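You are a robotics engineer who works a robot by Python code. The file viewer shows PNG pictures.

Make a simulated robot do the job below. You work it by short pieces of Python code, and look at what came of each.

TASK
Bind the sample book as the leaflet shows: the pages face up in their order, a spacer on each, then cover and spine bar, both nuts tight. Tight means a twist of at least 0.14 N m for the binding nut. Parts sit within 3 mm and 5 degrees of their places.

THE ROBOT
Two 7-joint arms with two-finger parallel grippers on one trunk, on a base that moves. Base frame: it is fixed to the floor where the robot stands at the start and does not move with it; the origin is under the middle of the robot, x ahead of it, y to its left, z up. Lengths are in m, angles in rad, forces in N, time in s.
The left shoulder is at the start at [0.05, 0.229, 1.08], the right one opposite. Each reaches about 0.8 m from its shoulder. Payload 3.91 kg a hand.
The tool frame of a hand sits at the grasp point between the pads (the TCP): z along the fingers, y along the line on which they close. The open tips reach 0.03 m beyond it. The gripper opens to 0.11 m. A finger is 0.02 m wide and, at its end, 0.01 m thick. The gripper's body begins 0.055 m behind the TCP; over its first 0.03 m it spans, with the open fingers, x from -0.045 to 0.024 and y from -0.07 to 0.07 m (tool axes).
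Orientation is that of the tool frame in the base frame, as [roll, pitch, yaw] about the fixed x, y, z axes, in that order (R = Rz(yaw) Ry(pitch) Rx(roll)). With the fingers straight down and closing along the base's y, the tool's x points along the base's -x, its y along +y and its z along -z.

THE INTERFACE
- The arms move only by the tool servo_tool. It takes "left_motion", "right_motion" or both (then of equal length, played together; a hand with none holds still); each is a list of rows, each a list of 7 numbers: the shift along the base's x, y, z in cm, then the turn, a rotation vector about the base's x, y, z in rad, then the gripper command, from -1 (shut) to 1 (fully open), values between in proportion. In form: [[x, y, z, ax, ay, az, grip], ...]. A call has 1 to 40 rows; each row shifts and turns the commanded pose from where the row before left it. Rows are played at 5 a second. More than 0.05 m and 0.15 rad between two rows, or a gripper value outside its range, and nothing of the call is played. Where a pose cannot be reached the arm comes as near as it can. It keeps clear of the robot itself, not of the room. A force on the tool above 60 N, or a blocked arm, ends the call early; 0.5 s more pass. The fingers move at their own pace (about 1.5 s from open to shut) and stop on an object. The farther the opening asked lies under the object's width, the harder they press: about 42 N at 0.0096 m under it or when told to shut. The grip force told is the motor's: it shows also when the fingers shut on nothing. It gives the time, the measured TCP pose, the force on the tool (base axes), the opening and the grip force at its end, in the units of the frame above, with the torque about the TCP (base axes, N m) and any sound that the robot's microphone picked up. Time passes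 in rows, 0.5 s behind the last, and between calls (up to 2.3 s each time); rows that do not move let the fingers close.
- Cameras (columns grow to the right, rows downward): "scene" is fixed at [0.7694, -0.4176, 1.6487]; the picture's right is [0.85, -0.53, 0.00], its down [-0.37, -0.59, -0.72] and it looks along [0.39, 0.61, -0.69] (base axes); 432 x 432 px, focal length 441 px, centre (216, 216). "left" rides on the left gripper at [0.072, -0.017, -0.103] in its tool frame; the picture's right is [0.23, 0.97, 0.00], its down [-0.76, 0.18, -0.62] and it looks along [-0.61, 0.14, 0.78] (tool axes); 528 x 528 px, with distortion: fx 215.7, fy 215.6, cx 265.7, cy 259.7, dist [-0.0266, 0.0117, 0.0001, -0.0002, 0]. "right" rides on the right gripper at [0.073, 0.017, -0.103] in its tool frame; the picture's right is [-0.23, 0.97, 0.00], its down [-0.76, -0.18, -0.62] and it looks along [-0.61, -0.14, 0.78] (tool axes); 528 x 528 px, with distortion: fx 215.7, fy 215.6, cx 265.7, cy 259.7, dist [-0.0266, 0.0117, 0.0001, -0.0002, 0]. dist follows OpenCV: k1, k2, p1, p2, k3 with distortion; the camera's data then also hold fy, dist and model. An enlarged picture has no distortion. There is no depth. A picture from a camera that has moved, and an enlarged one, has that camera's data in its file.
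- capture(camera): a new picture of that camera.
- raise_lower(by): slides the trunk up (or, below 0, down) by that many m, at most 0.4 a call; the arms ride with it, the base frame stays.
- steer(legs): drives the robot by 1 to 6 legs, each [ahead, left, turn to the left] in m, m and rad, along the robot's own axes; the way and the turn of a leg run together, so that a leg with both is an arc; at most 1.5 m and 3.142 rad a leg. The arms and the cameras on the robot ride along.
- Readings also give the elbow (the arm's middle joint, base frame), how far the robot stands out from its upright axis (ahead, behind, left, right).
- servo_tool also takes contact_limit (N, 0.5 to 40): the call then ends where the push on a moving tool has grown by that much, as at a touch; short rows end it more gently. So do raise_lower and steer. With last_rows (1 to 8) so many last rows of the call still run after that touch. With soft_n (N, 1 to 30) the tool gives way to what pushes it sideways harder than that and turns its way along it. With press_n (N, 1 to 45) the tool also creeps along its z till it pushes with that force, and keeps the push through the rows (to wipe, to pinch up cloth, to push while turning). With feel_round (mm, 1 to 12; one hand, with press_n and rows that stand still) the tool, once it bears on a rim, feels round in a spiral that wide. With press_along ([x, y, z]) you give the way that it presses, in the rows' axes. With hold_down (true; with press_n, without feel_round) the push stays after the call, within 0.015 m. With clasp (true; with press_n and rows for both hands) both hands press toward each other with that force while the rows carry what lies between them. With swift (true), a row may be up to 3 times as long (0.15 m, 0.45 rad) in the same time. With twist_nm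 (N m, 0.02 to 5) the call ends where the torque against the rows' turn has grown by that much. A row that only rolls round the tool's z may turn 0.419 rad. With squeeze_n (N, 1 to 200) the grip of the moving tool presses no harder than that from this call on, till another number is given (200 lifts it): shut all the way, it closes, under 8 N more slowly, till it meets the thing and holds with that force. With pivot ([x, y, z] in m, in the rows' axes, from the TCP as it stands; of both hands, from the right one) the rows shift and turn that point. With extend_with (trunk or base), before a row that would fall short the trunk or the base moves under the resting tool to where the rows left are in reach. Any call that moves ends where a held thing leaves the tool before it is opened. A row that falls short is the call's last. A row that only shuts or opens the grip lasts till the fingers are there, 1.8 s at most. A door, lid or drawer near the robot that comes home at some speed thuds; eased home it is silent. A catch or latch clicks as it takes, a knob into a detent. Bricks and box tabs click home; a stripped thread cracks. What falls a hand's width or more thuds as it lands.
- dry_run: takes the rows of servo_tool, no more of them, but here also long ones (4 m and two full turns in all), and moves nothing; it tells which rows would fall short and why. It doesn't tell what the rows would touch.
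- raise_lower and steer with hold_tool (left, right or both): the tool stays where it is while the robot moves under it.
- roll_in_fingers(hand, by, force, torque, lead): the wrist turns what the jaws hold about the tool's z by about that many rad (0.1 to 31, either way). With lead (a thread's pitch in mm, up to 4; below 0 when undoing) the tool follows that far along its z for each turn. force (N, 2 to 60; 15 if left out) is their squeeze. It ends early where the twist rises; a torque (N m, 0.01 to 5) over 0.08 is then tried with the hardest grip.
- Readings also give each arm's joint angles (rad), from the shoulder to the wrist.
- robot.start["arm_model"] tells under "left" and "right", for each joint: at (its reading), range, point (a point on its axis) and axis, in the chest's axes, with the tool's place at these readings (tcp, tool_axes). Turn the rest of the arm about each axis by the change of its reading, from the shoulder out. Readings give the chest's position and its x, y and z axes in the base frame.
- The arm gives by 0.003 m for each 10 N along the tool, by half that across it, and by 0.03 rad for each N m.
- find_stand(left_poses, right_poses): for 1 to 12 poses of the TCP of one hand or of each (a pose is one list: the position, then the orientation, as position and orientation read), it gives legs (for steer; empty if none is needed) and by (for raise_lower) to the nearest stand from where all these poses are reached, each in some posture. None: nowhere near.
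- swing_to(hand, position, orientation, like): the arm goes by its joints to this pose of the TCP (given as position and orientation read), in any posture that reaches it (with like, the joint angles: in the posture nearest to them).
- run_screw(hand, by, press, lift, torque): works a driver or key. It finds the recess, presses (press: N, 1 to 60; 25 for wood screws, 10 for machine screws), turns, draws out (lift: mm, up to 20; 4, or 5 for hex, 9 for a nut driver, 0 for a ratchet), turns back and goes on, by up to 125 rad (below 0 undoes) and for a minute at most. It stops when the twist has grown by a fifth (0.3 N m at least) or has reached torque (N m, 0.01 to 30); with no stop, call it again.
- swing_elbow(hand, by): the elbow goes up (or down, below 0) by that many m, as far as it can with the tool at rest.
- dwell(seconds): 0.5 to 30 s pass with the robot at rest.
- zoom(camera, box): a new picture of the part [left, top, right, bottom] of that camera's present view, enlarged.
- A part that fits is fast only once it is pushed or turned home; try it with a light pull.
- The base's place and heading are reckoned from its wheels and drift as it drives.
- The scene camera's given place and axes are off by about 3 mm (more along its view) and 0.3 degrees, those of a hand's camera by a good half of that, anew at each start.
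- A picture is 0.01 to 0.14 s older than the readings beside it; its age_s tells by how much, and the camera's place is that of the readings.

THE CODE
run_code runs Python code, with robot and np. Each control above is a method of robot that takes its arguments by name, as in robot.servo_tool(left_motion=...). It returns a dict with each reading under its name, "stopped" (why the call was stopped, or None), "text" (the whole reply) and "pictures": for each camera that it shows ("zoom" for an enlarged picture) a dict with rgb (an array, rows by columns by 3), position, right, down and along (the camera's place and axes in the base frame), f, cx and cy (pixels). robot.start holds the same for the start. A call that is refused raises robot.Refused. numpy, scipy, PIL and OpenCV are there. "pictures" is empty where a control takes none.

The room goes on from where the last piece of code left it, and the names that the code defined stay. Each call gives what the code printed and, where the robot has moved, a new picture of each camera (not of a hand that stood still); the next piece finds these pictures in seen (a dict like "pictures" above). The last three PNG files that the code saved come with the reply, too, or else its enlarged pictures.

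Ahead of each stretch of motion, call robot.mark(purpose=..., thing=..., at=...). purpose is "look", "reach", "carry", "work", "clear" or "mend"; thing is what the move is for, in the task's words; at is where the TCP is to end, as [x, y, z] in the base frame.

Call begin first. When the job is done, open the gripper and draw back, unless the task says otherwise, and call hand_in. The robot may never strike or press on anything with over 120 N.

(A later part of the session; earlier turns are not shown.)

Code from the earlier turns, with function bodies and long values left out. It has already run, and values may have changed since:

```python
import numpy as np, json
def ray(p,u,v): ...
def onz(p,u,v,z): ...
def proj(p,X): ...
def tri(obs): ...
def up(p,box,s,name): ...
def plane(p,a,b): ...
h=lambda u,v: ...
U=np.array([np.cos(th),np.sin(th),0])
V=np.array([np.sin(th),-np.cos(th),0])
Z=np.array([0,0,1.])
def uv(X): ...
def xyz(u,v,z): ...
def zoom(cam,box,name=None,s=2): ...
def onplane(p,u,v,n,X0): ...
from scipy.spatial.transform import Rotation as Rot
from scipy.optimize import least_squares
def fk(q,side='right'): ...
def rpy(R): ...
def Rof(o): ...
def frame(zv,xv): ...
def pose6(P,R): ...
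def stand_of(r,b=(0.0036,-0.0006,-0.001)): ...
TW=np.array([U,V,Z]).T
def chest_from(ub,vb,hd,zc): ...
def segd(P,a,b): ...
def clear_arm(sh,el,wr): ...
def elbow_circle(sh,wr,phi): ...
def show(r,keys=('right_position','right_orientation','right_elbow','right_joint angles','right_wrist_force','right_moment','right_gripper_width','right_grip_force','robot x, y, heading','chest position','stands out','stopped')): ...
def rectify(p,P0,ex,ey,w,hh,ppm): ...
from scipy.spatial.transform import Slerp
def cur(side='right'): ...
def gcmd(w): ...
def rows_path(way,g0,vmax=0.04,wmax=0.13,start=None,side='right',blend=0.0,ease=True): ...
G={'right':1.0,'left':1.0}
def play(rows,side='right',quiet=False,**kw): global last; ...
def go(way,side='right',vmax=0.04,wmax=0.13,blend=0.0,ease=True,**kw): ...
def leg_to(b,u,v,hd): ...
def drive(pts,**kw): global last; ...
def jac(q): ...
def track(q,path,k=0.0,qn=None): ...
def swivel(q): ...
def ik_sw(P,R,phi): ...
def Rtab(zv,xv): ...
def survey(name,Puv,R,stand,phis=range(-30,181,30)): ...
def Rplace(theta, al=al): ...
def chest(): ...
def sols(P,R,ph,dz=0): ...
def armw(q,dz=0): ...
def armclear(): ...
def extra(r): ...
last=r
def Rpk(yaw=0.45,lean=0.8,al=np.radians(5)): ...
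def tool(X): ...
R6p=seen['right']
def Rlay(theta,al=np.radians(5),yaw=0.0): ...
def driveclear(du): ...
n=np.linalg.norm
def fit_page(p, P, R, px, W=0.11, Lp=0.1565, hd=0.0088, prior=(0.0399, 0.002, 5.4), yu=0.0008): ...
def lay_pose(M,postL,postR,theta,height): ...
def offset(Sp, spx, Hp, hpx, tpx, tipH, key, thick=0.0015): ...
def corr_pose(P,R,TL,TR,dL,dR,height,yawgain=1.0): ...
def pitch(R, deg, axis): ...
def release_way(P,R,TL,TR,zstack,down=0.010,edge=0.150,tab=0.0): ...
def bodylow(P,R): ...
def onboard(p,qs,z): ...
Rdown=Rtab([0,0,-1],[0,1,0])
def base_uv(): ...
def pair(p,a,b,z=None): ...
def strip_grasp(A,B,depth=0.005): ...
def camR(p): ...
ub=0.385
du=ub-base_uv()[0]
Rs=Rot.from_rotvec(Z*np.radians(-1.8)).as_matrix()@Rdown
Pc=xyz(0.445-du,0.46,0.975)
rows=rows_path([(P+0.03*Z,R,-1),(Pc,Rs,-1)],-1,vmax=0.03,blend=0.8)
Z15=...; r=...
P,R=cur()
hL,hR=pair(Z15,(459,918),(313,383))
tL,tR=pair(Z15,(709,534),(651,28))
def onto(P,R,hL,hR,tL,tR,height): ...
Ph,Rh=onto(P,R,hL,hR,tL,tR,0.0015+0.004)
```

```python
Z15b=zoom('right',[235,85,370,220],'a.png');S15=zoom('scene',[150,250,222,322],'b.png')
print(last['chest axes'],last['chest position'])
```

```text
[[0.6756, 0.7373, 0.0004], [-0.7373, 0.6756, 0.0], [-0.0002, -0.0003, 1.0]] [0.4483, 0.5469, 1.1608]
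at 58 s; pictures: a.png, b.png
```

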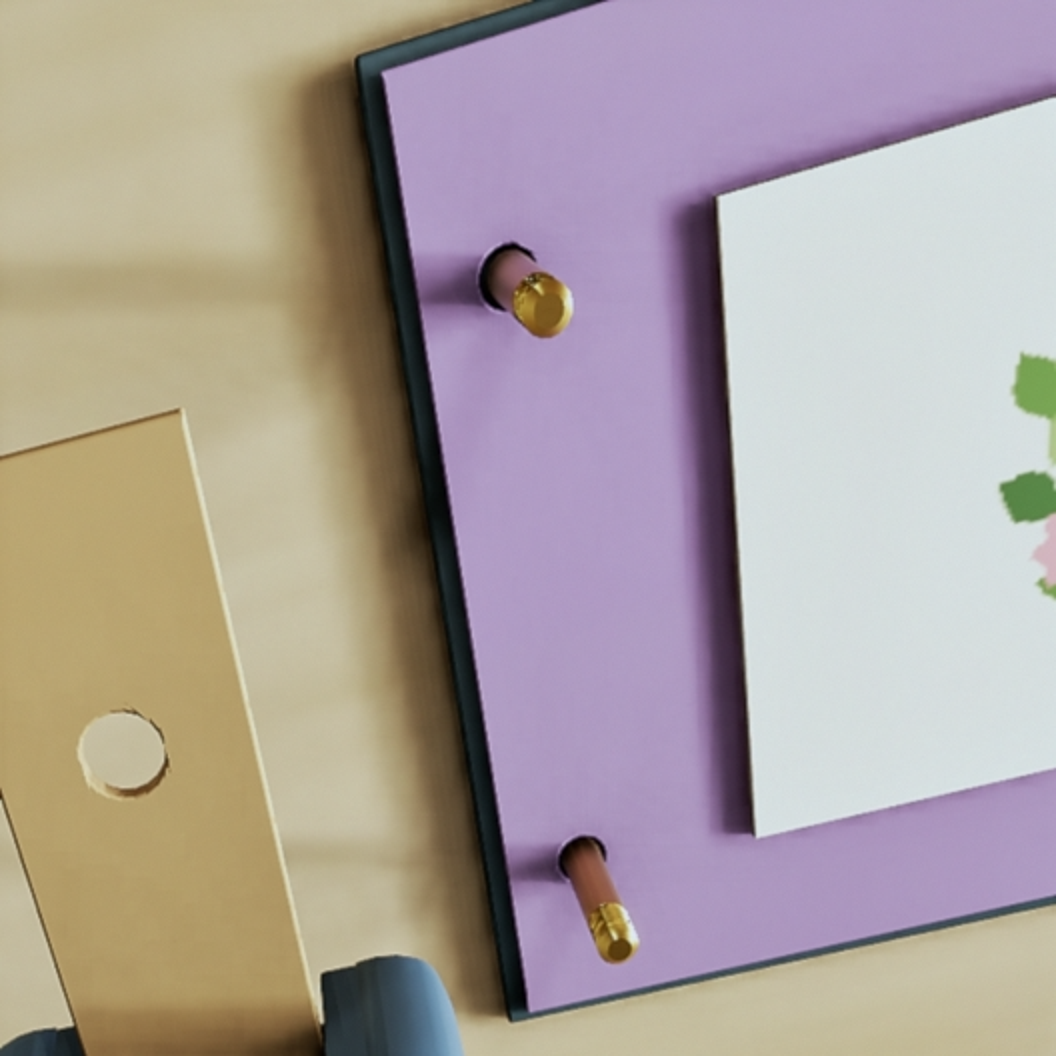

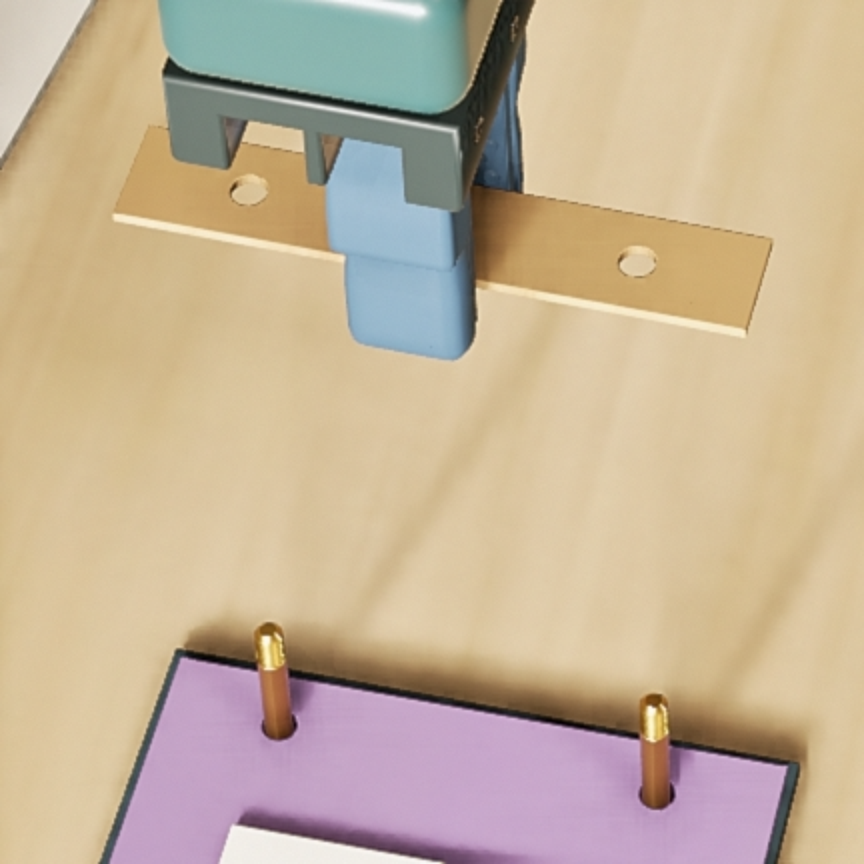

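```python
tL,tR=pair(Z15b,(619,947),(547,311));pair(Z15b,(583,860),(509,278))
for z in(0.858,0.861,0.864): print(z,n(onz(Z15b,*h(383,73),z)-onz(Z15b,*h(528,1011),z)))
TS={'L':onz(S15,*h(269,626),0.8905),'R':onz(S15,*h(654,697),0.8905)};print(uv(TS['L']),uv(TS['R']))
a,b=pair(S15,(248,189),(637,261));
def solve(Sp,spx,key,hole,Hp,tpx):
    # tip on its hand-camera ray; hole-tip offset must match the scene picture
    o,d=ray(Hp,*h(*tpx))
    def res(x): return (proj(Sp,TS[key]+hole-(o+d*x[0]))-h(*spx))*n(TS[key]-Sp['position'])/Sp['f']*1000
    s=least_squares(res,[0.2],x_scale=1e-3);T=o+d*s.x[0];print(key,uv(T),s.fun.round(2));return T
solve(S15,(248,189),'L',hL,Z15b,(619,947));solve(S15,(637,261),'R',hR,Z15b,(547,311))
```

```text
L [0.3978 0.4294 0.8883] R [0.3965 0.4975 0.8883] yaw -1.11 len 0.0681
L [0.3978 0.4297 0.8613] R [0.3968 0.4978 0.8613] yaw -0.91 len 0.0681
0.858 0.11108888623397234
0.861 0.10957678705655893
0.864 0.10806468787914553
[0.3979 0.4251 0.8905] [0.3956 0.4931 0.8905]
L [0.4407 0.415  0.9545] R [0.4372 0.4831 0.9545] yaw -2.94 len 0.0681
L [0.3979 0.4299 0.8892] [-0.65 -0.44]
R [0.3967 0.4977 0.8897] [-0.54 -0.11]
at 58 s; pictures: none, as the robot has not moved
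```

```python
tL=xyz(0.3979,0.4297,0.889);tR=xyz(0.3966,0.4977,0.889)
Ph,Rh=onto(P,R,hL,hR,tL,tR,0.0015+0.003)
r=go([(Ph+0.018*Z,Rh,-1),(Ph,Rh,-1)],vmax=0.018,blend=0.7);print(armclear(),uv(Ph))
S16=zoom('scene',[150,268,222,340],'a.png');Z16=zoom('right',[200,150,330,280],'b.png')
```

```text
yaw 0.92
right_position=[1.0054, 0.0522, 0.916]; right_orientation=[-3.139, 0.002, -0.76]; right_elbow=[0.8935, 0.2732, 1.2784]; right_joint angles=[-0.41, 2.051, -1.618, 1.237, 0.585, 0.916, -0.393]; right_wrist_force=[-0.4, -0.4, 0.8]; right_moment=[0.01, -0.03, -0.01]; right_gripper_width=0.0193; right_grip_force=12.6; robot x, y, heading=[0.4519, 0.5415, 0.829]; chest position=[0.4482, 0.5467, 1.1608]; stands out=[0.576, 0.295, 0.458, 0.845]; stopped=None
   TCP uv [0.395  0.4647 0.916 ] elbow uv [0.4819 0.2327 1.2784] base uv [ 0.3805 -0.2739] 0.1
   >> ["right joints allow a turn about the tool's z of: [3.665, -3.491]", 'stops so far: 1']
{'clear': 48, 'swivel': np.float64(-26.0), 'D': np.float64(0.52)} [0.3966 0.4648 0.9177]
at 59 s; pictures: scene, right, a.png, b.png
```

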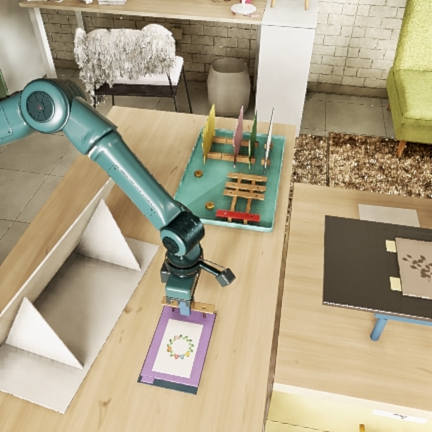

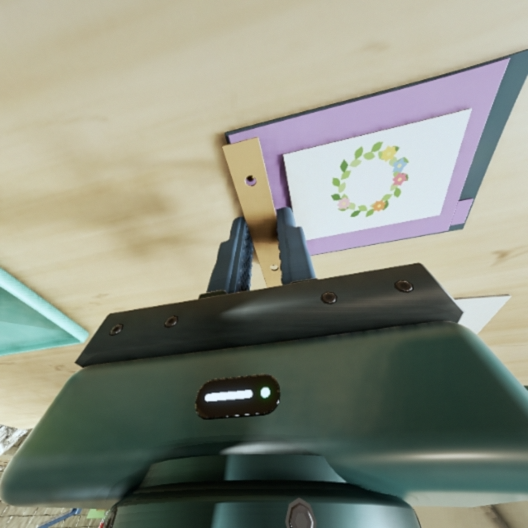

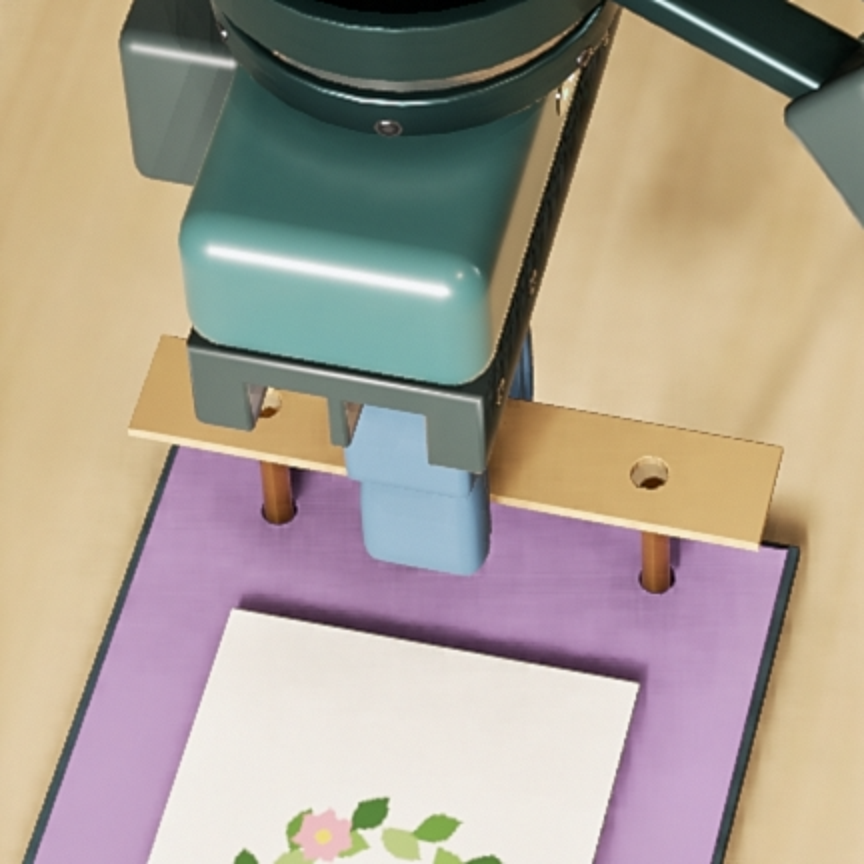

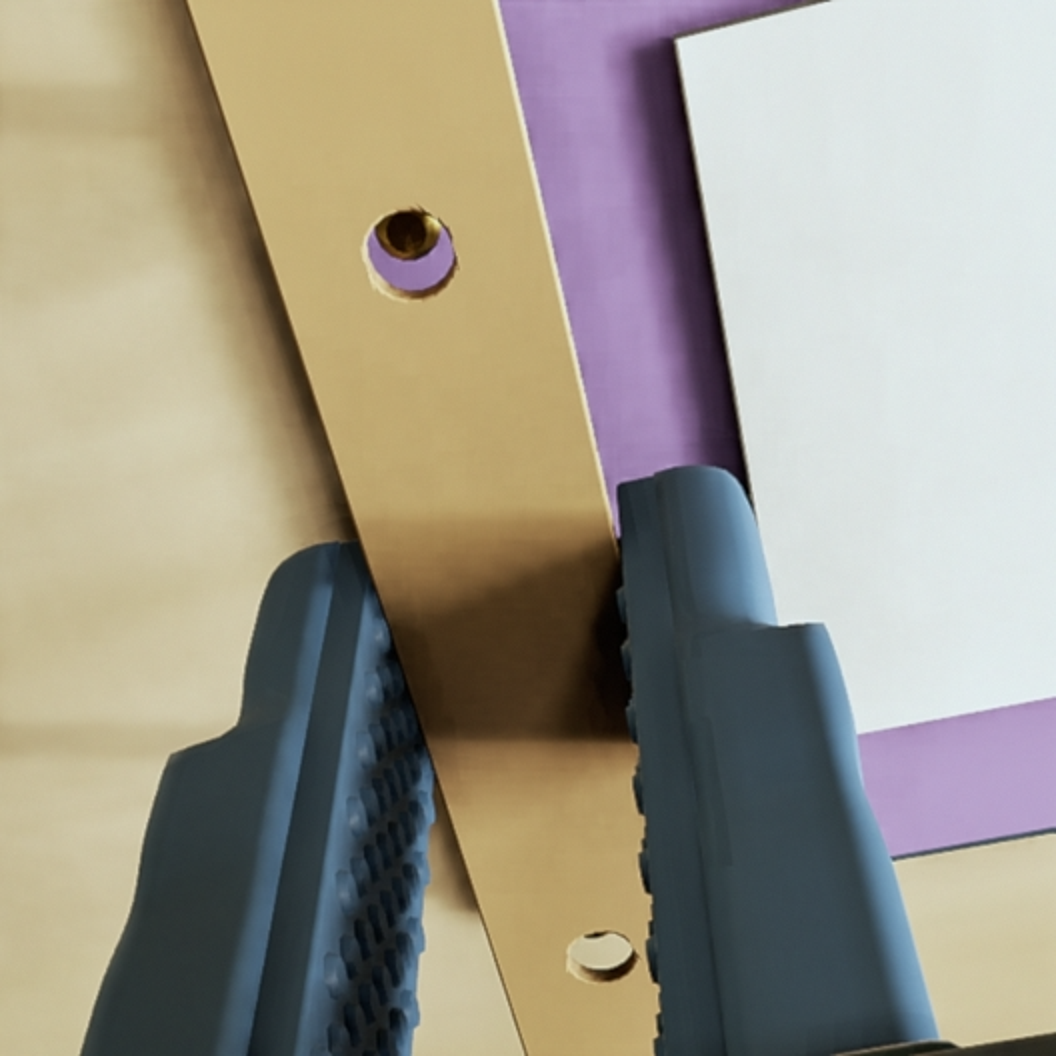

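```python
P,R=cur()
hL,hR=pair(Z16,(601,957),(411,254))
TR=solve(S16,(649,472),'R',hR,Z16,(408,229));print('hole-tip mm',(TW.T@(hR-TR)*1000).round(2))
dz=(hR-TR)[2]
# spacer's corners in the scene picture give its line
cs=[onz(S16,*h(*q),0.8905+dz) for q in[(161,336),(782,448),(759,541),(128,430)]]
e=(cs[1]-cs[0])+(cs[2]-cs[3]);print('yaw',np.degrees(np.arctan2(e@U,e@V)),'centre off',(TW.T@(np.mean(cs,0)-(TS['L']+TS['R'])/2)*1000).round(2))
```

```text
L [0.3977 0.4304 0.893 ] R [0.3964 0.4985 0.893 ] yaw -1.07 len 0.0681
R [0.3965 0.4995 0.8903] [-0.16 -0.1 ]
hole-tip mm [-0.1  -0.95  2.67]
yaw -1.6118726043848552 centre off [-0.49 -0.75  2.67]
at 59 s; pictures: none, as the robot has not moved
```

```python
def drow(d,g,rz=0.0): return [float(x) for x in np.r_[TW@np.array(d)*100,0,0,rz,g]]
rows=[drow([0.0003,0.0009,-0.001],-1),drow([0,0,-0.002],-1),drow([0,0,-0.003],-1)]+[drow([0,0,-0.0044],-1)]*4
r=play(rows,contact_limit=4);print(armclear())
S17=zoom('scene',[150,268,222,340],'a.png');Z17=zoom('right',[200,150,330,280],'b.png')
```

```text
right_position=[1.007, 0.0534, 0.8932]; right_orientation=[-3.141, 0.0, -0.76]; right_elbow=[0.8989, 0.2669, 1.2649]; right_joint angles=[-0.419, 2.005, -1.58, 1.218, 0.571, 0.876, -0.377]; right_wrist_force=[-1.3, 0.6, 0.6]; right_moment=[0.0, 0.0, -0.01]; right_gripper_width=0.0193; right_grip_force=12.6; robot x, y, heading=[0.4519, 0.5415, 0.829]; chest position=[0.4481, 0.5469, 1.1607]; stands out=[0.576, 0.295, 0.458, 0.845]; stopped=stopped in row 7 (right hand): the force on the tool changed by as much as was asked; the commanded pose now lies on the row's line, as far along as the tool got
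   TCP uv [0.3969 0.4651 0.8932] elbow uv [0.4809 0.241  1.2649] base uv [ 0.3805 -0.2739] 0.1
   >> ["right joints allow a turn about the tool's z of: [3.491, -3.316]", 'stops so far: 1', "stopped in row 7 (right hand): the force on the tool changed by as much as was asked; the commanded pose now lies on the row's line, as far along as the tool got"]
{'clear': 36, 'swivel': np.float64(-24.8), 'D': np.float64(0.523)}
at 61 s; pictures: scene, right, a.png, b.png
```

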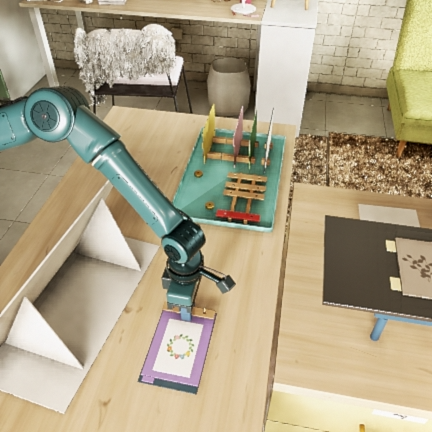

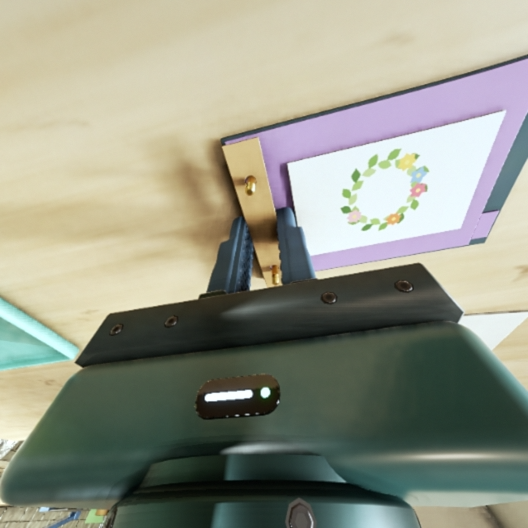

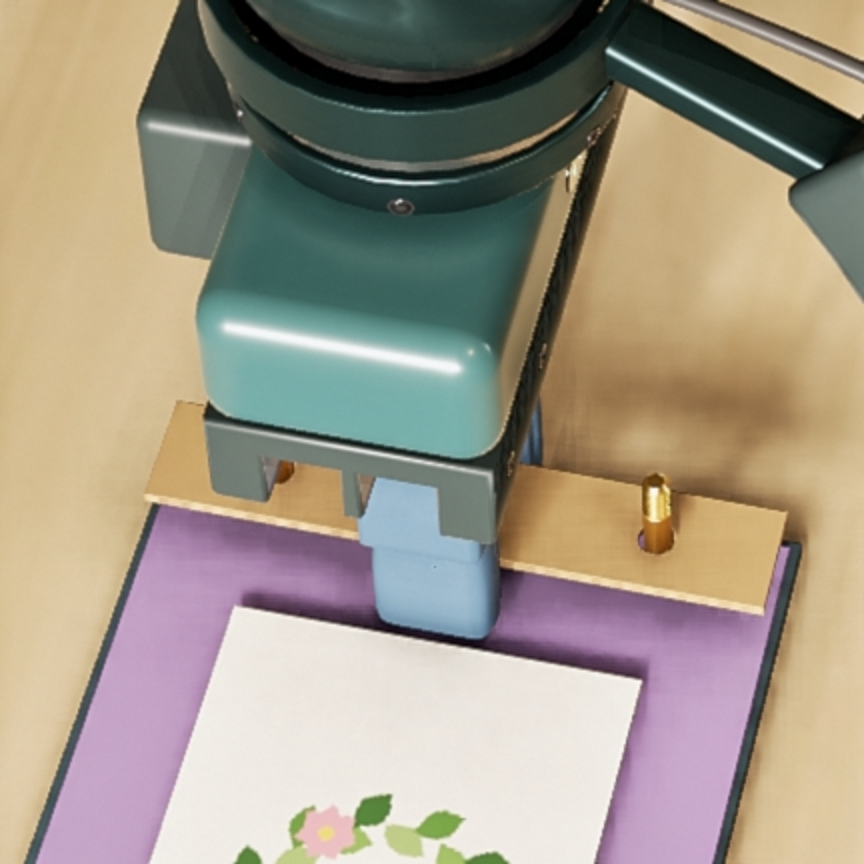

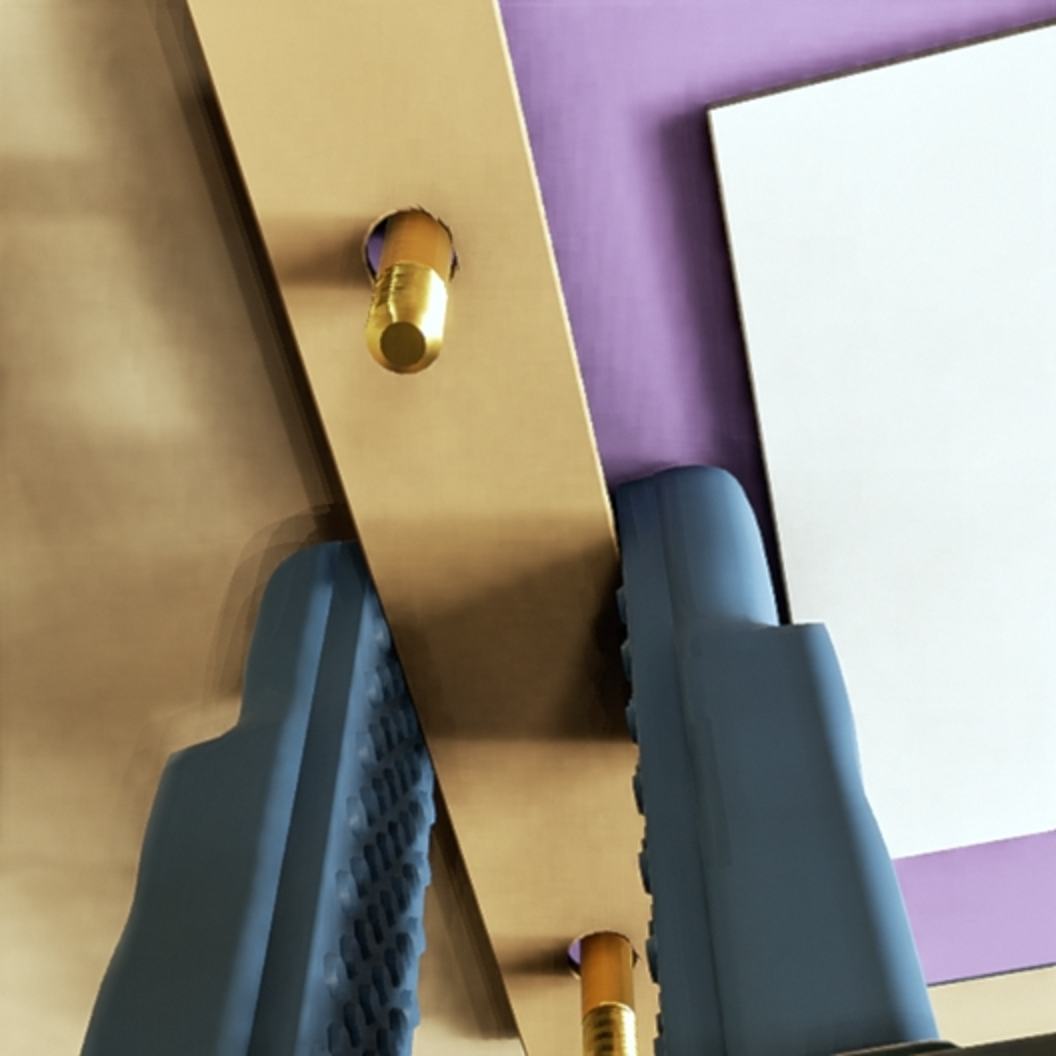

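```python
P,R=cur();g=gcmd(0.026)
robot.mark(purpose='clear',thing='spacer',at=(P+0.085*Z).tolist())
rows=[drow([0,0,0.001],g),drow([0,0,0.001],g),drow([0,0,0.006],g)]
Pc=xyz(0.45,0.50,0.985)
rows+=rows_path([(P+0.04*Z,R,g),(Pc,R,gcmd(0.022))],g,start=(P+0.008*Z,R),vmax=0.035,blend=0.7)
r=play(rows,squeeze_n=200);ub=0.69;du=ub-base_uv()[0];print(armclear(),driveclear(du))
S18=zoom('scene',[150,268,222,340],'a.png')
if driveclear(du)>40 and not r['stopped']:
    robot.mark(purpose='reach',thing='green page',at=xyz(0.896,0.52,0.934).tolist())
    r=drive([(ub,-0.270,0.0)]);print(armclear())
    Z18=zoom('right',[150,70,350,270],'b.png')
```

```text
right_position=[1.0689, 0.0691, 0.9853]; right_orientation=[-3.141, 0.001, -0.757]; right_elbow=[0.8998, 0.292, 1.2873]; right_joint angles=[-0.478, 2.108, -1.541, 1.021, 0.504, 1.134, -0.195]; right_wrist_force=[0.2, -0.2, -0.3]; right_moment=[0.02, 0.01, 0.02]; right_gripper_width=0.0226; right_grip_force=0.1; robot x, y, heading=[0.4519, 0.5415, 0.829]; chest position=[0.4481, 0.5467, 1.1608]; stands out=[0.576, 0.295, 0.458, 0.881]; stopped=None
   TCP uv [0.4504 0.5    0.9853] elbow uv [0.5    0.2246 1.2873] base uv [ 0.3805 -0.2739] 0.1
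   >> ["right joints allow a turn about the tool's z of: [3.316, -3.316]", 'stops so far: 1']
{'clear': 82, 'swivel': np.float64(-25.9), 'D': np.float64(0.552)} 76
right_position=[1.2768, 0.2863, 0.9856]; right_orientation=[-3.139, -0.001, -0.761]; right_elbow=[1.1099, 0.5099, 1.2857]; right_joint angles=[-0.475, 2.11, -1.543, 1.023, 0.504, 1.133, -0.197]; right_wrist_force=[-0.2, 0.0, -0.8]; right_moment=[0.02, 0.02, 0.01]; right_gripper_width=0.0226; right_grip_force=0.1; robot x, y, heading=[0.6587, 0.7656, 0.824]; chest position=[0.6578, 0.7669, 1.1606]; stands out=[0.577, 0.295, 0.458, 0.881]; stopped=None
   TCP uv [0.751  0.506  0.9856] elbow uv [0.8026 0.2318 1.2857] base uv [ 0.6854 -0.2734] -0.19
[[0.31, -0.004, -0.002]] 65.8 ['stops so far: 1']
{'clear': 183, 'swivel': np.float64(-25.8), 'D': np.float64(0.552)}
at 66 s; pictures: scene, right, left, a.png, b.png
```

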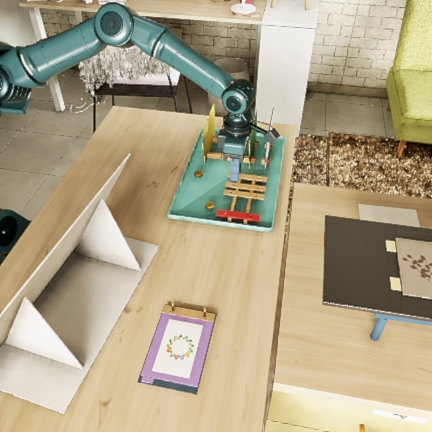

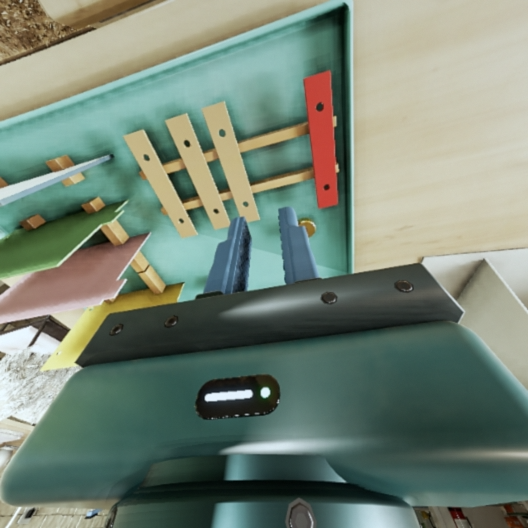

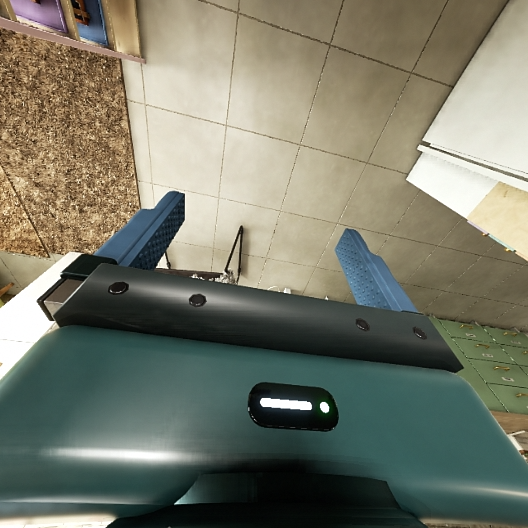

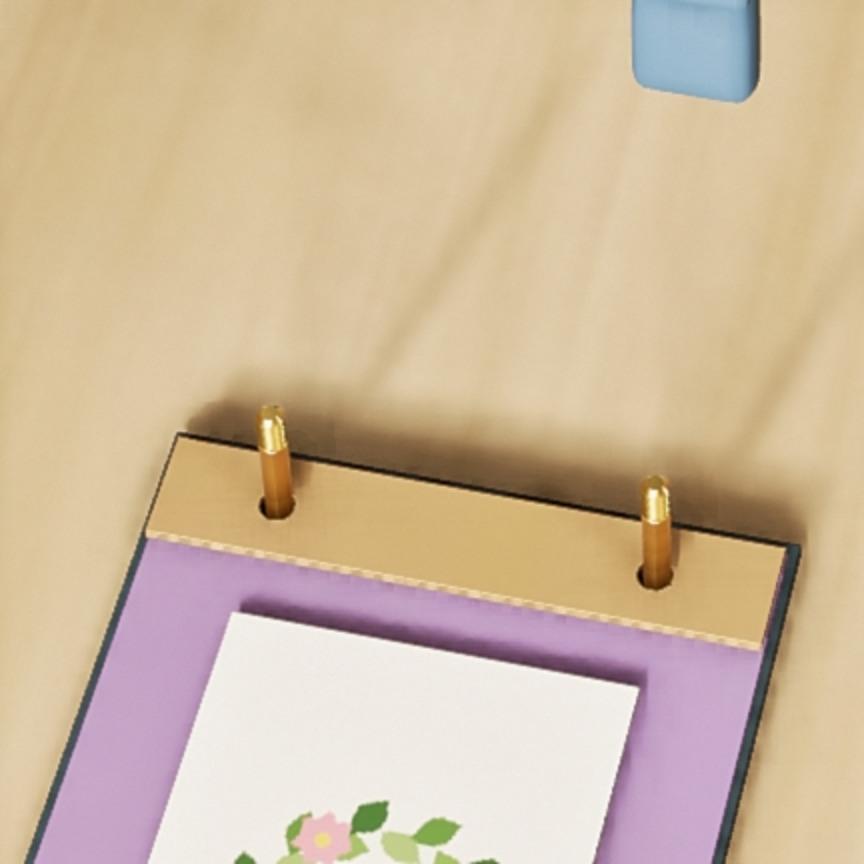

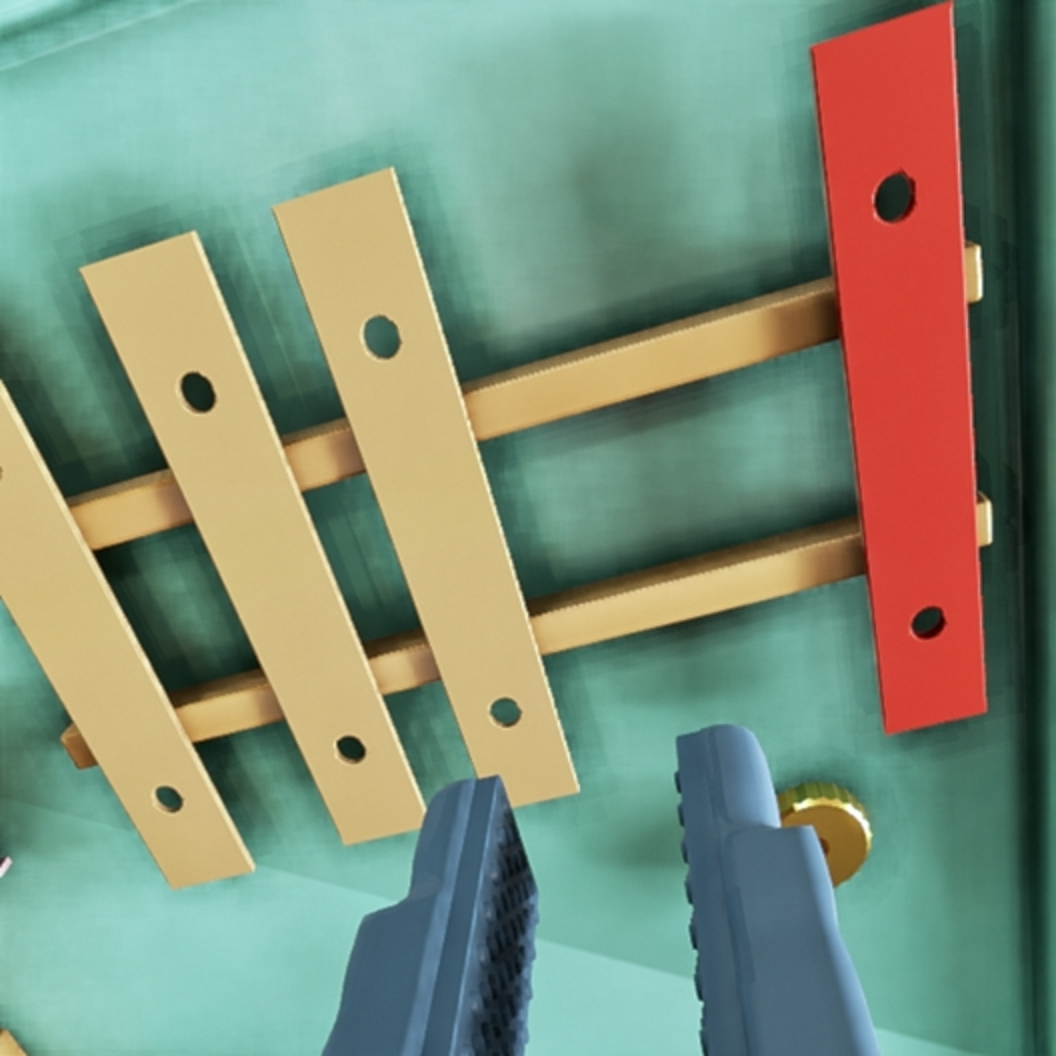

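```python
R18p=seen['right']
pair(Z18,(505,712),(381,337));pair(Z18,(350,749),(198,392));pair(Z18,(927,622),(895,197))
Z18b=zoom('right',[0,140,190,330],'a.png')
print('s4 R hole at first stand',uv(onz(R6p,470,295,0.874)),'now',uv(onz(R18p,147,157,0.874)))
```

```text
L [0.7772 0.4916 0.8733] R [0.7772 0.5597 0.8733] yaw 0.01 len 0.0681
L [0.8109 0.4916 0.873 ] R [0.8106 0.5597 0.873 ] yaw -0.26 len 0.0681
L [0.6931 0.4899 0.8748] R [0.6929 0.558  0.8748] yaw -0.16 len 0.0681
s4 R hole at first stand [0.8532 0.5572 0.874 ] now [0.8514 0.5588 0.874 ]
at 66 s; pictures: a.png
```

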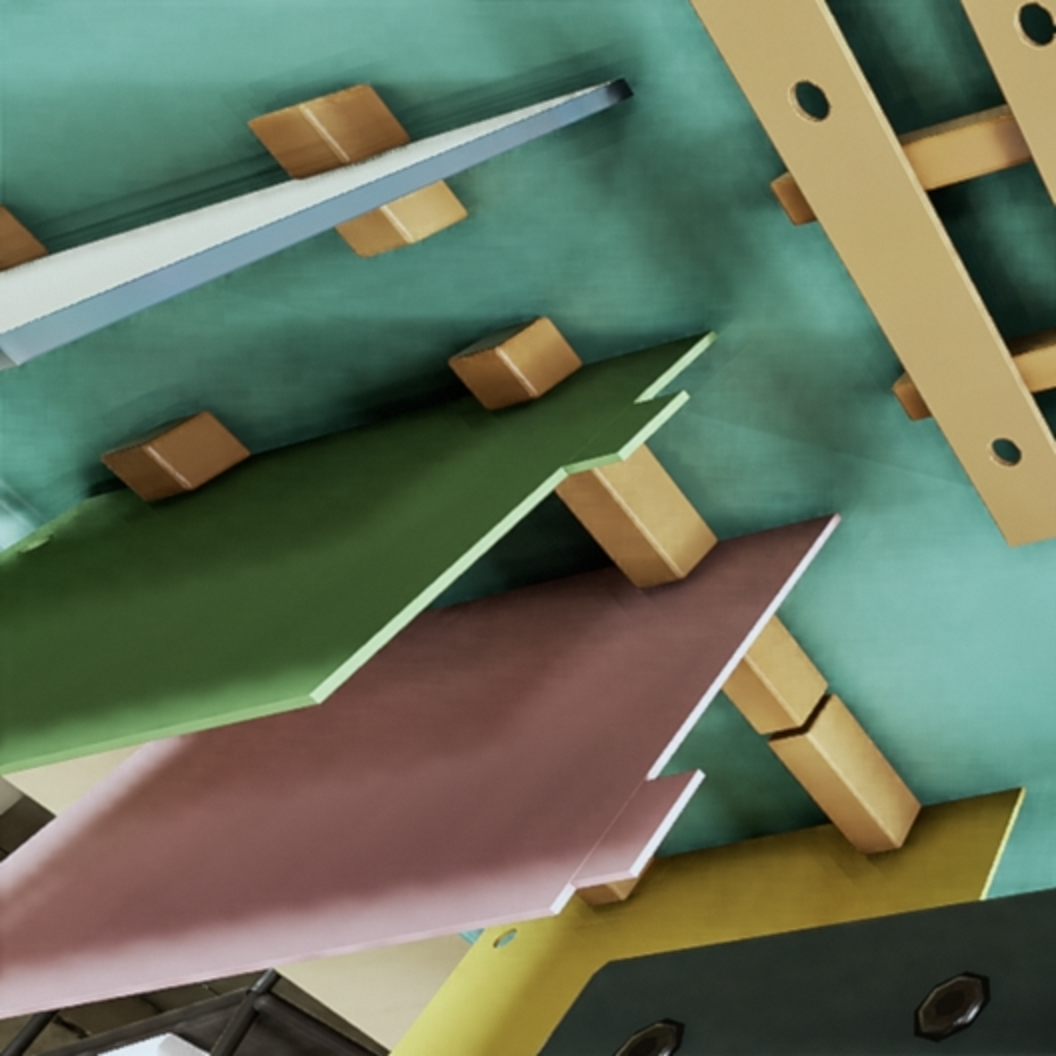

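```python
for k,b,t in(('green',(714,335),(315,698)),('pink',(838,516),(556,909)),('cover',(628,88),(8,352))):
    print(k,uv(onz(Z18b,*h(*b),0.860)),uv(onz(Z18b,*h(*t),0.970 if k!='cover' else 0.974)))
Rp=Rpk();Pg=xyz(0.862,0.5195,0.936)
for dz in(0,-0.03,-0.05):
    for q in sols(Pg+0.035*U,Rp,-8,dz):
        pts=armw(q,dz)[2];print(dz,q.round(2),int(1000*clear_arm(pts[1],pts[3],pts[5])),round(n(pts[1]-pts[5]),3))
def simrows(rows,dz=0,every=1):
    q=np.array(last['right_joint angles']);C,Rb=chest();P,R=cur();out=[]
    for i,x in enumerate(rows):
        P=P+np.array(x[:3])/100;R=Rot.from_rotvec(x[3:6]).as_matrix()@R
        q=track(q,[(Rb.T@(P-C),Rb.T@R)]);pts=armw(q)[2]
        if i%every==0 or i==len(rows)-1: print(i,uv(P).round(3),'wr',uv(pts[5]).round(3),'D',round(n(pts[1]-pts[5]),3),q.round(2),int(1000*clear_arm(pts[1],pts[3],pts[5])))
rows=rows_path([(Pg+0.04*Z,Rp,gcmd(0.022))],G['right']);simrows(rows,every=2);print(robot.dry_run(right_motion=rows)['text'])
```

```text
green [0.9049 0.5233 0.86  ] [0.9038 0.5197 0.97  ]
pink [0.9047 0.4795 0.86  ] [0.9033 0.476  0.97  ]
cover [0.8906 0.5671 0.86  ] [0.8898 0.5672 0.974 ]
0 [-0.1   1.46 -1.6   0.49  1.61  1.59 -2.19] 78 0.601
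-0.03 [ 0.33  1.58 -2.03  0.64  1.61  1.6  -2.22] 82 0.592
-0.05 [-0.04  1.64 -1.67  0.71  1.61  1.6  -2.22] 83 0.586
0 [0.754 0.506 0.985] wr [0.747 0.5   1.175] D 0.546 [-0.44  2.13 -1.55  1.07  0.52  1.08 -0.26] 181
2 [0.768 0.508 0.984] wr [0.732 0.477 1.168] D 0.523 [-0.25  2.18 -1.58  1.22  0.6   0.88 -0.54] 162
4 [0.782 0.51  0.983] wr [0.714 0.461 1.154] D 0.507 [-0.    2.2  -1.63  1.31  0.67  0.74 -0.85] 135
6 [0.796 0.511 0.982] wr [0.697 0.452 1.133] D 0.5 [ 0.28  2.2  -1.71  1.36  0.72  0.66 -1.17] 103
8 [0.81  0.513 0.98 ] wr [0.682 0.452 1.106] D 0.503 [ 0.56  2.18 -1.81  1.34  0.76  0.68 -1.48] 70
10 [0.824 0.515 0.979] wr [0.67  0.459 1.077] D 0.516 [ 0.81  2.14 -1.93  1.26  0.79  0.78 -1.73] 40
12 [0.838 0.516 0.978] wr [0.665 0.475 1.046] D 0.538 [ 1.03  2.07 -2.07  1.12  0.81  0.97 -1.93] 19
14 [0.852 0.518 0.977] wr [0.666 0.497 1.014] D 0.566 [ 1.27  1.95 -2.29  0.9   0.85  1.21 -2.08] 15
16 [0.862 0.52  0.976] wr [0.673 0.518 0.993] D 0.591 [ 1.63  1.84 -2.67  0.64  0.92  1.44 -2.14] 26
every row is in reach
at 66 s; pictures: scene
```

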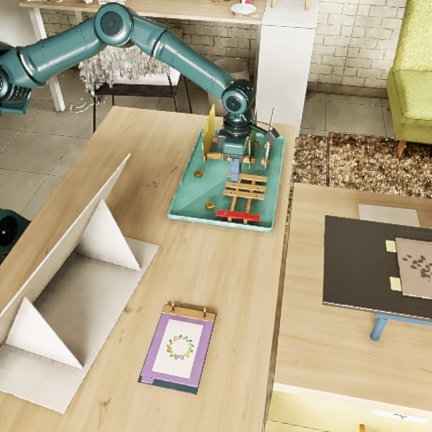

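```python
DATA=[([0.035,1.74,-1.674,0.937,1.162,1.312,-0.682],[-0.6,2.033,-1.449,0.822,0.522,1.225,-0.11]),
([0.276,1.742,-1.911,1.169,1.517,1.566,-2.599],[0.005,2.051,-1.587,1.019,1.278,1.531,-0.517]),
([0.211,1.894,-2.04,1.22,1.552,1.77,-2.485],[0.251,1.726,-2.011,1.157,1.583,1.682,-2.599]),
([0.251,1.726,-2.011,1.157,1.583,1.682,-2.599],[0.276,1.742,-1.911,1.169,1.517,1.566,-2.599]),
([-0.702,1.887,-1.222,0.805,0.419,1.061,-0.089],[-0.476,2.238,-1.566,1.335,0.581,0.984,-0.309]),
([-0.48,2.234,-1.564,1.33,0.579,0.988,-0.307],[-0.41,2.051,-1.618,1.237,0.585,0.916,-0.393]),
([-0.599,2.033,-1.45,0.822,0.522,1.225,-0.112],[-0.702,1.887,-1.22,0.805,0.419,1.061,-0.089])]
for a,b in DATA:
    a,b=np.array(a),np.array(b);pa,Ra,_,_=fk(a);pb,Rb_,_,_=fk(b);sl=Slerp([0,1],Rot.from_matrix([Ra,Rb_]))
    qq=track(a,[(pa+(pb-pa)*t,sl(t).as_matrix()) for t in np.linspace(0,1,25)])
    print(round(swivel(a)),'real',round(swivel(b)),'min-norm',round(swivel(qq)),b,qq.round(2))
```

```text
-4 real -28 min-norm -27 [-0.6    2.033 -1.449  0.822  0.522  1.225 -0.11 ] [-0.58  2.03 -1.45  0.82  0.5   1.22 -0.1 ]
-4 real -1 min-norm 2 [ 0.005  2.051 -1.587  1.019  1.278  1.531 -0.517] [ 0.05  2.05 -1.59  1.02  1.24  1.51 -0.51]
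-14 real -11 min-norm -12 [ 0.251  1.726 -2.011  1.157  1.583  1.682 -2.599] [ 0.24  1.73 -2.    1.16  1.59  1.68 -2.6 ]
-11 real -4 min-norm -4 [ 0.276  1.742 -1.911  1.169  1.517  1.566 -2.599] [ 0.28  1.74 -1.91  1.17  1.52  1.57 -2.6 ]
-21 real -27 min-norm -26 [-0.476  2.238 -1.566  1.335  0.581  0.984 -0.309] [-0.47  2.24 -1.57  1.34  0.57  0.98 -0.3 ]
-27 real -26 min-norm -27 [-0.41   2.051 -1.618  1.237  0.585  0.916 -0.393] [-0.43  2.05 -1.61  1.24  0.6   0.92 -0.4 ]
-28 real -21 min-norm -22 [-0.702  1.887 -1.22   0.805  0.419  1.061 -0.089] [-0.73  1.89 -1.22  0.8   0.44  1.06 -0.1 ]
at 66 s; pictures: none, as the robot has not moved
```

```python
def simswing(qb,dz=0):
    qa=np.array(last['right_joint angles'])
    for t in np.linspace(0,1,9):
        p,R,pts=armw(qa+(qb-qa)*t,dz);print(round(t,2),'tip',uv(p+0.03*R[:,2]).round(3),'low',round(bodylow(p,R),3),'wr',uv(pts[5]).round(3),int(1000*clear_arm(pts[1],pts[3],pts[5])))
Pg=xyz(0.858,0.5205,0.938)
qb=min(sols(Pg,Rp,-12),key=lambda q:abs(q[0]));print(qb.round(2));simswing(qb)
```

```text
[-0.45  1.41 -1.31  0.43  1.64  1.66 -2.16]
0.0 tip [0.749 0.505 0.955] low 1.04 wr [0.749 0.505 1.175] 183
0.12 tip [0.781 0.504 0.931] low 1.003 wr [0.742 0.515 1.147] 168
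0.25 tip [0.811 0.504 0.914] low 0.969 wr [0.735 0.522 1.119] 153
0.38 tip [0.839 0.504 0.903] low 0.937 wr [0.726 0.527 1.091] 137
0.5 tip [0.863 0.506 0.9  ] low 0.911 wr [0.717 0.53  1.063] 122
0.62 tip [0.881 0.508 0.903] low 0.894 wr [0.706 0.531 1.035] 104
0.75 tip [0.891 0.512 0.91 ] low 0.886 wr [0.695 0.529 1.008] 87
0.88 tip [0.894 0.517 0.922] low 0.888 wr [0.682 0.525 0.981] 73
1.0 tip [0.888 0.521 0.935] low 0.897 wr [0.669 0.519 0.954] 59
at 66 s; pictures: none, as the robot has not moved
```

```python
def simrows(rows,every=2,quiet=False,q=None,start=None):
    q=np.array(last['right_joint angles']) if q is None else q;C,Rb=chest();P,R=cur() if start is None else start;mc=1e9;mD=0
    for i,x in enumerate(rows):
        P=P+np.array(x[:3])/100;R=Rot.from_rotvec(x[3:6]).as_matrix()@R
        q=track(q,[(Rb.T@(P-C),Rb.T@R)]);pts=armw(q)[2];c=int(1000*clear_arm(pts[1],pts[3],pts[5]));mc=min(mc,c);mD=max(mD,n(pts[1]-pts[5]))
        if not quiet and(i%every==0 or i==len(rows)-1): print(i,'tip',uv(P+0.03*R[:,2]).round(3),'low',round(bodylow(P,R),3),'D',round(n(pts[1]-pts[5]),3),q.round(2),c)
    return dict(rows=len(rows),minclear=mc,swivel=round(swivel(q)),maxD=round(mD,3),q=q.round(2))
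Pg=xyz(0.860,0.5205,0.936)
for pit,roll in((45,10),(55,20),(60,15),(65,30),(70,20)):
    for vv in(0.50,0.52):
        Rv=Rot.from_rotvec(U*np.radians(-roll)).as_matrix()@pitch(Rdown,-pit,np.cross(Z,U))
        rows=rows_path([(xyz(0.825,vv,0.99),Rv,gcmd(0.022)),(Pg,Rp,gcmd(0.022))],G['right'],blend=2)
        print(pit,roll,vv,(TW.T@Rv[:,0]).round(2),simrows(rows,quiet=True))
```

```text
45 10 0.5 [0.   0.98 0.17] {'rows': 20, 'minclear': 46, 'swivel': -80, 'maxD': np.float64(0.605), 'q': array([ 0.31,  1.25, -3.22,  0.42,  2.84,  1.84, -2.01])}
45 10 0.52 [0.   0.98 0.17] {'rows': 20, 'minclear': 53, 'swivel': -62, 'maxD': np.float64(0.605), 'q': array([ 0.29,  1.31, -2.9 ,  0.42,  2.52,  1.81, -2.07])}
55 20 0.5 [-0.    0.94  0.34] {'rows': 20, 'minclear': 38, 'swivel': 19, 'maxD': np.float64(0.605), 'q': array([ 2.3 ,  1.81, -3.54,  0.42,  1.12,  1.55, -2.13])}
55 20 0.52 [-0.    0.94  0.34] {'rows': 20, 'minclear': 45, 'swivel': -58, 'maxD': np.float64(0.605), 'q': array([ 0.27,  1.32, -2.81,  0.42,  2.44,  1.8 , -2.08])}
60 15 0.5 [-0.    0.97  0.26] {'rows': 20, 'minclear': 45, 'swivel': -59, 'maxD': np.float64(0.605), 'q': array([ 0.28,  1.32, -2.83,  0.42,  2.46,  1.8 , -2.08])}
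60 15 0.52 [-0.    0.97  0.26] {'rows': 20, 'minclear': 52, 'swivel': -58, 'maxD': np.float64(0.605), 'q': array([ 0.27,  1.32, -2.81,  0.42,  2.44,  1.8 , -2.08])}
65 30 0.5 [0.   0.87 0.5 ] {'rows': 20, 'minclear': 29, 'swivel': 20, 'maxD': np.float64(0.605), 'q': array([ 2.29,  1.81, -3.52,  0.42,  1.1 ,  1.54, -2.13])}
65 30 0.52 [0.   0.87 0.5 ] {'rows': 20, 'minclear': 36, 'swivel': 22, 'maxD': np.float64(0.605), 'q': array([ 2.28,  1.82, -3.47,  0.42,  1.06,  1.54, -2.13])}
70 20 0.5 [-0.    0.94  0.34] {'rows': 21, 'minclear': 41, 'swivel': -58, 'maxD': np.float64(0.605), 'q': array([ 0.28,  1.32, -2.82,  0.42,  2.45,  1.8 , -2.08])}
70 20 0.52 [-0.    0.94  0.34] {'rows': 21, 'minclear': 48, 'swivel': -60, 'maxD': np.float64(0.605), 'q': array([ 0.28,  1.32, -2.86,  0.42,  2.49,  1.81, -2.07])}
at 66 s; pictures: none, as the robot has not moved
```

```python
Pg=xyz(0.858,0.5205,0.996)
for ph in(-20,-12,-5): print(ph,[q.round(2) for q in sols(Pg,Rp,ph)])
qb=min(sols(Pg,Rp,-10),key=lambda q:abs(q[0]));simswing(qb)
pts=armw(qb,-0.06)[2];print('after lowering',int(1000*clear_arm(pts[1],pts[3],pts[5])))
```

```text
-20 [array([-0.02,  1.64, -1.89,  0.69,  1.77,  1.73, -2.2 ])]
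-12 [array([ 0.51,  1.66, -2.28,  0.69,  1.63,  1.68, -2.2 ])]
-5 [array([ 0.78,  1.69, -2.44,  0.69,  1.52,  1.64, -2.2 ])]
0.0 tip [0.749 0.505 0.955] low 1.04 wr [0.749 0.505 1.175] 183
0.12 tip [0.757 0.506 0.952] low 1.024 wr [0.716 0.511 1.168] 159
0.25 tip [0.769 0.508 0.95 ] low 1.003 wr [0.688 0.514 1.154] 135
0.38 tip [0.784 0.511 0.949] low 0.981 wr [0.666 0.516 1.135] 113
0.5 tip [0.801 0.514 0.951] low 0.961 wr [0.651 0.517 1.112] 94
0.62 tip [0.821 0.517 0.956] low 0.946 wr [0.644 0.518 1.086] 79
0.75 tip [0.842 0.519 0.964] low 0.939 wr [0.644 0.518 1.06 ] 71
0.88 tip [0.865 0.521 0.976] low 0.943 wr [0.653 0.518 1.035] 69
1.0 tip [0.888 0.521 0.993] low 0.955 wr [0.669 0.519 1.012] 75
after lowering 64
at 66 s; pictures: none, as the robot has not moved
```

```python
def swing(Pg,Rg,ph,check=40):
    global last
    qb=min(sols(Pg,Rg,ph),key=lambda q:abs(q[0]));qa=np.array(last['right_joint angles']);mc=1e9;low=9
    for t in np.linspace(0,1,13):
        p,R,pts=armw(qa+(qb-qa)*t);mc=min(mc,int(1000*clear_arm(pts[1],pts[3],pts[5])));low=min(low,bodylow(p,R),(p+0.03*R[:,2])[2])
    print('swing',qb.round(2),mc,round(low,3));assert mc>check and low>0.91
    r=robot.swing_to(hand='right',position=[float(a) for a in Pg],orientation=rpy(Rg).tolist(),like=qb.tolist());last=r;show(r);print(extra(r),armclear());return r
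def trunk(by,**kw):
    global last
    r=robot.raise_lower(by=by,**kw);last=r;show(r);print(extra(r),armclear());return r
r=swing(Pg,Rp,-20)
if not r['stopped']:
    r=trunk(-0.06)
    Z19=zoom('right',[170,100,370,300],'a.png')
```

```text
swing [-0.02  1.64 -1.89  0.69  1.77  1.73 -2.2 ] 85 0.939
right_position=[1.3607, 0.3554, 0.9961]; right_orientation=[3.006, -1.48, 0.95]; right_elbow=[1.0836, 0.436, 1.1657]; right_joint angles=[-0.038, 1.634, -1.883, 0.695, 1.777, 1.73, -2.196]; right_wrist_force=[-0.3, 0.4, 0.2]; right_moment=[0.0, 0.01, -0.02]; right_gripper_width=0.0226; right_grip_force=0.0; robot x, y, heading=[0.659, 0.7659, 0.824]; chest position=[0.6592, 0.7674, 1.1622]; stands out=[0.576, 0.295, 0.458, 0.851]; stopped=None
   TCP uv [0.8586 0.521  0.9961] elbow uv [0.7304 0.2625 1.1657] base uv [ 0.6859 -0.2734] -0.19
['time: 68.9', 'stops so far: 1'] {'clear': 86, 'swivel': np.float64(-20.7), 'D': np.float64(0.587)}
right_position=[1.3601, 0.356, 0.9374]; right_orientation=[3.021, -1.48, 0.937]; right_elbow=[1.0866, 0.4332, 1.1021]; right_joint angles=[-0.045, 1.639, -1.874, 0.698, 1.775, 1.73, -2.194]; right_wrist_force=[-0.1, 0.1, 0.7]; right_moment=[0.01, 0.0, 0.02]; right_gripper_width=0.0226; right_grip_force=0.1; robot x, y, heading=[0.659, 0.7659, 0.824]; chest position=[0.6585, 0.7672, 1.1015]; stands out=[0.576, 0.295, 0.457, 0.851]; stopped=None
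   TCP uv [0.8587 0.5201 0.9374] elbow uv [0.7304 0.2666 1.1021] base uv [ 0.6859 -0.2734] -0.19
['time: 70.2', 'stops so far: 1'] {'clear': 78, 'swivel': np.float64(-20.6), 'D': np.float64(0.587)}
at 70 s; pictures: scene, right, left, a.png
```

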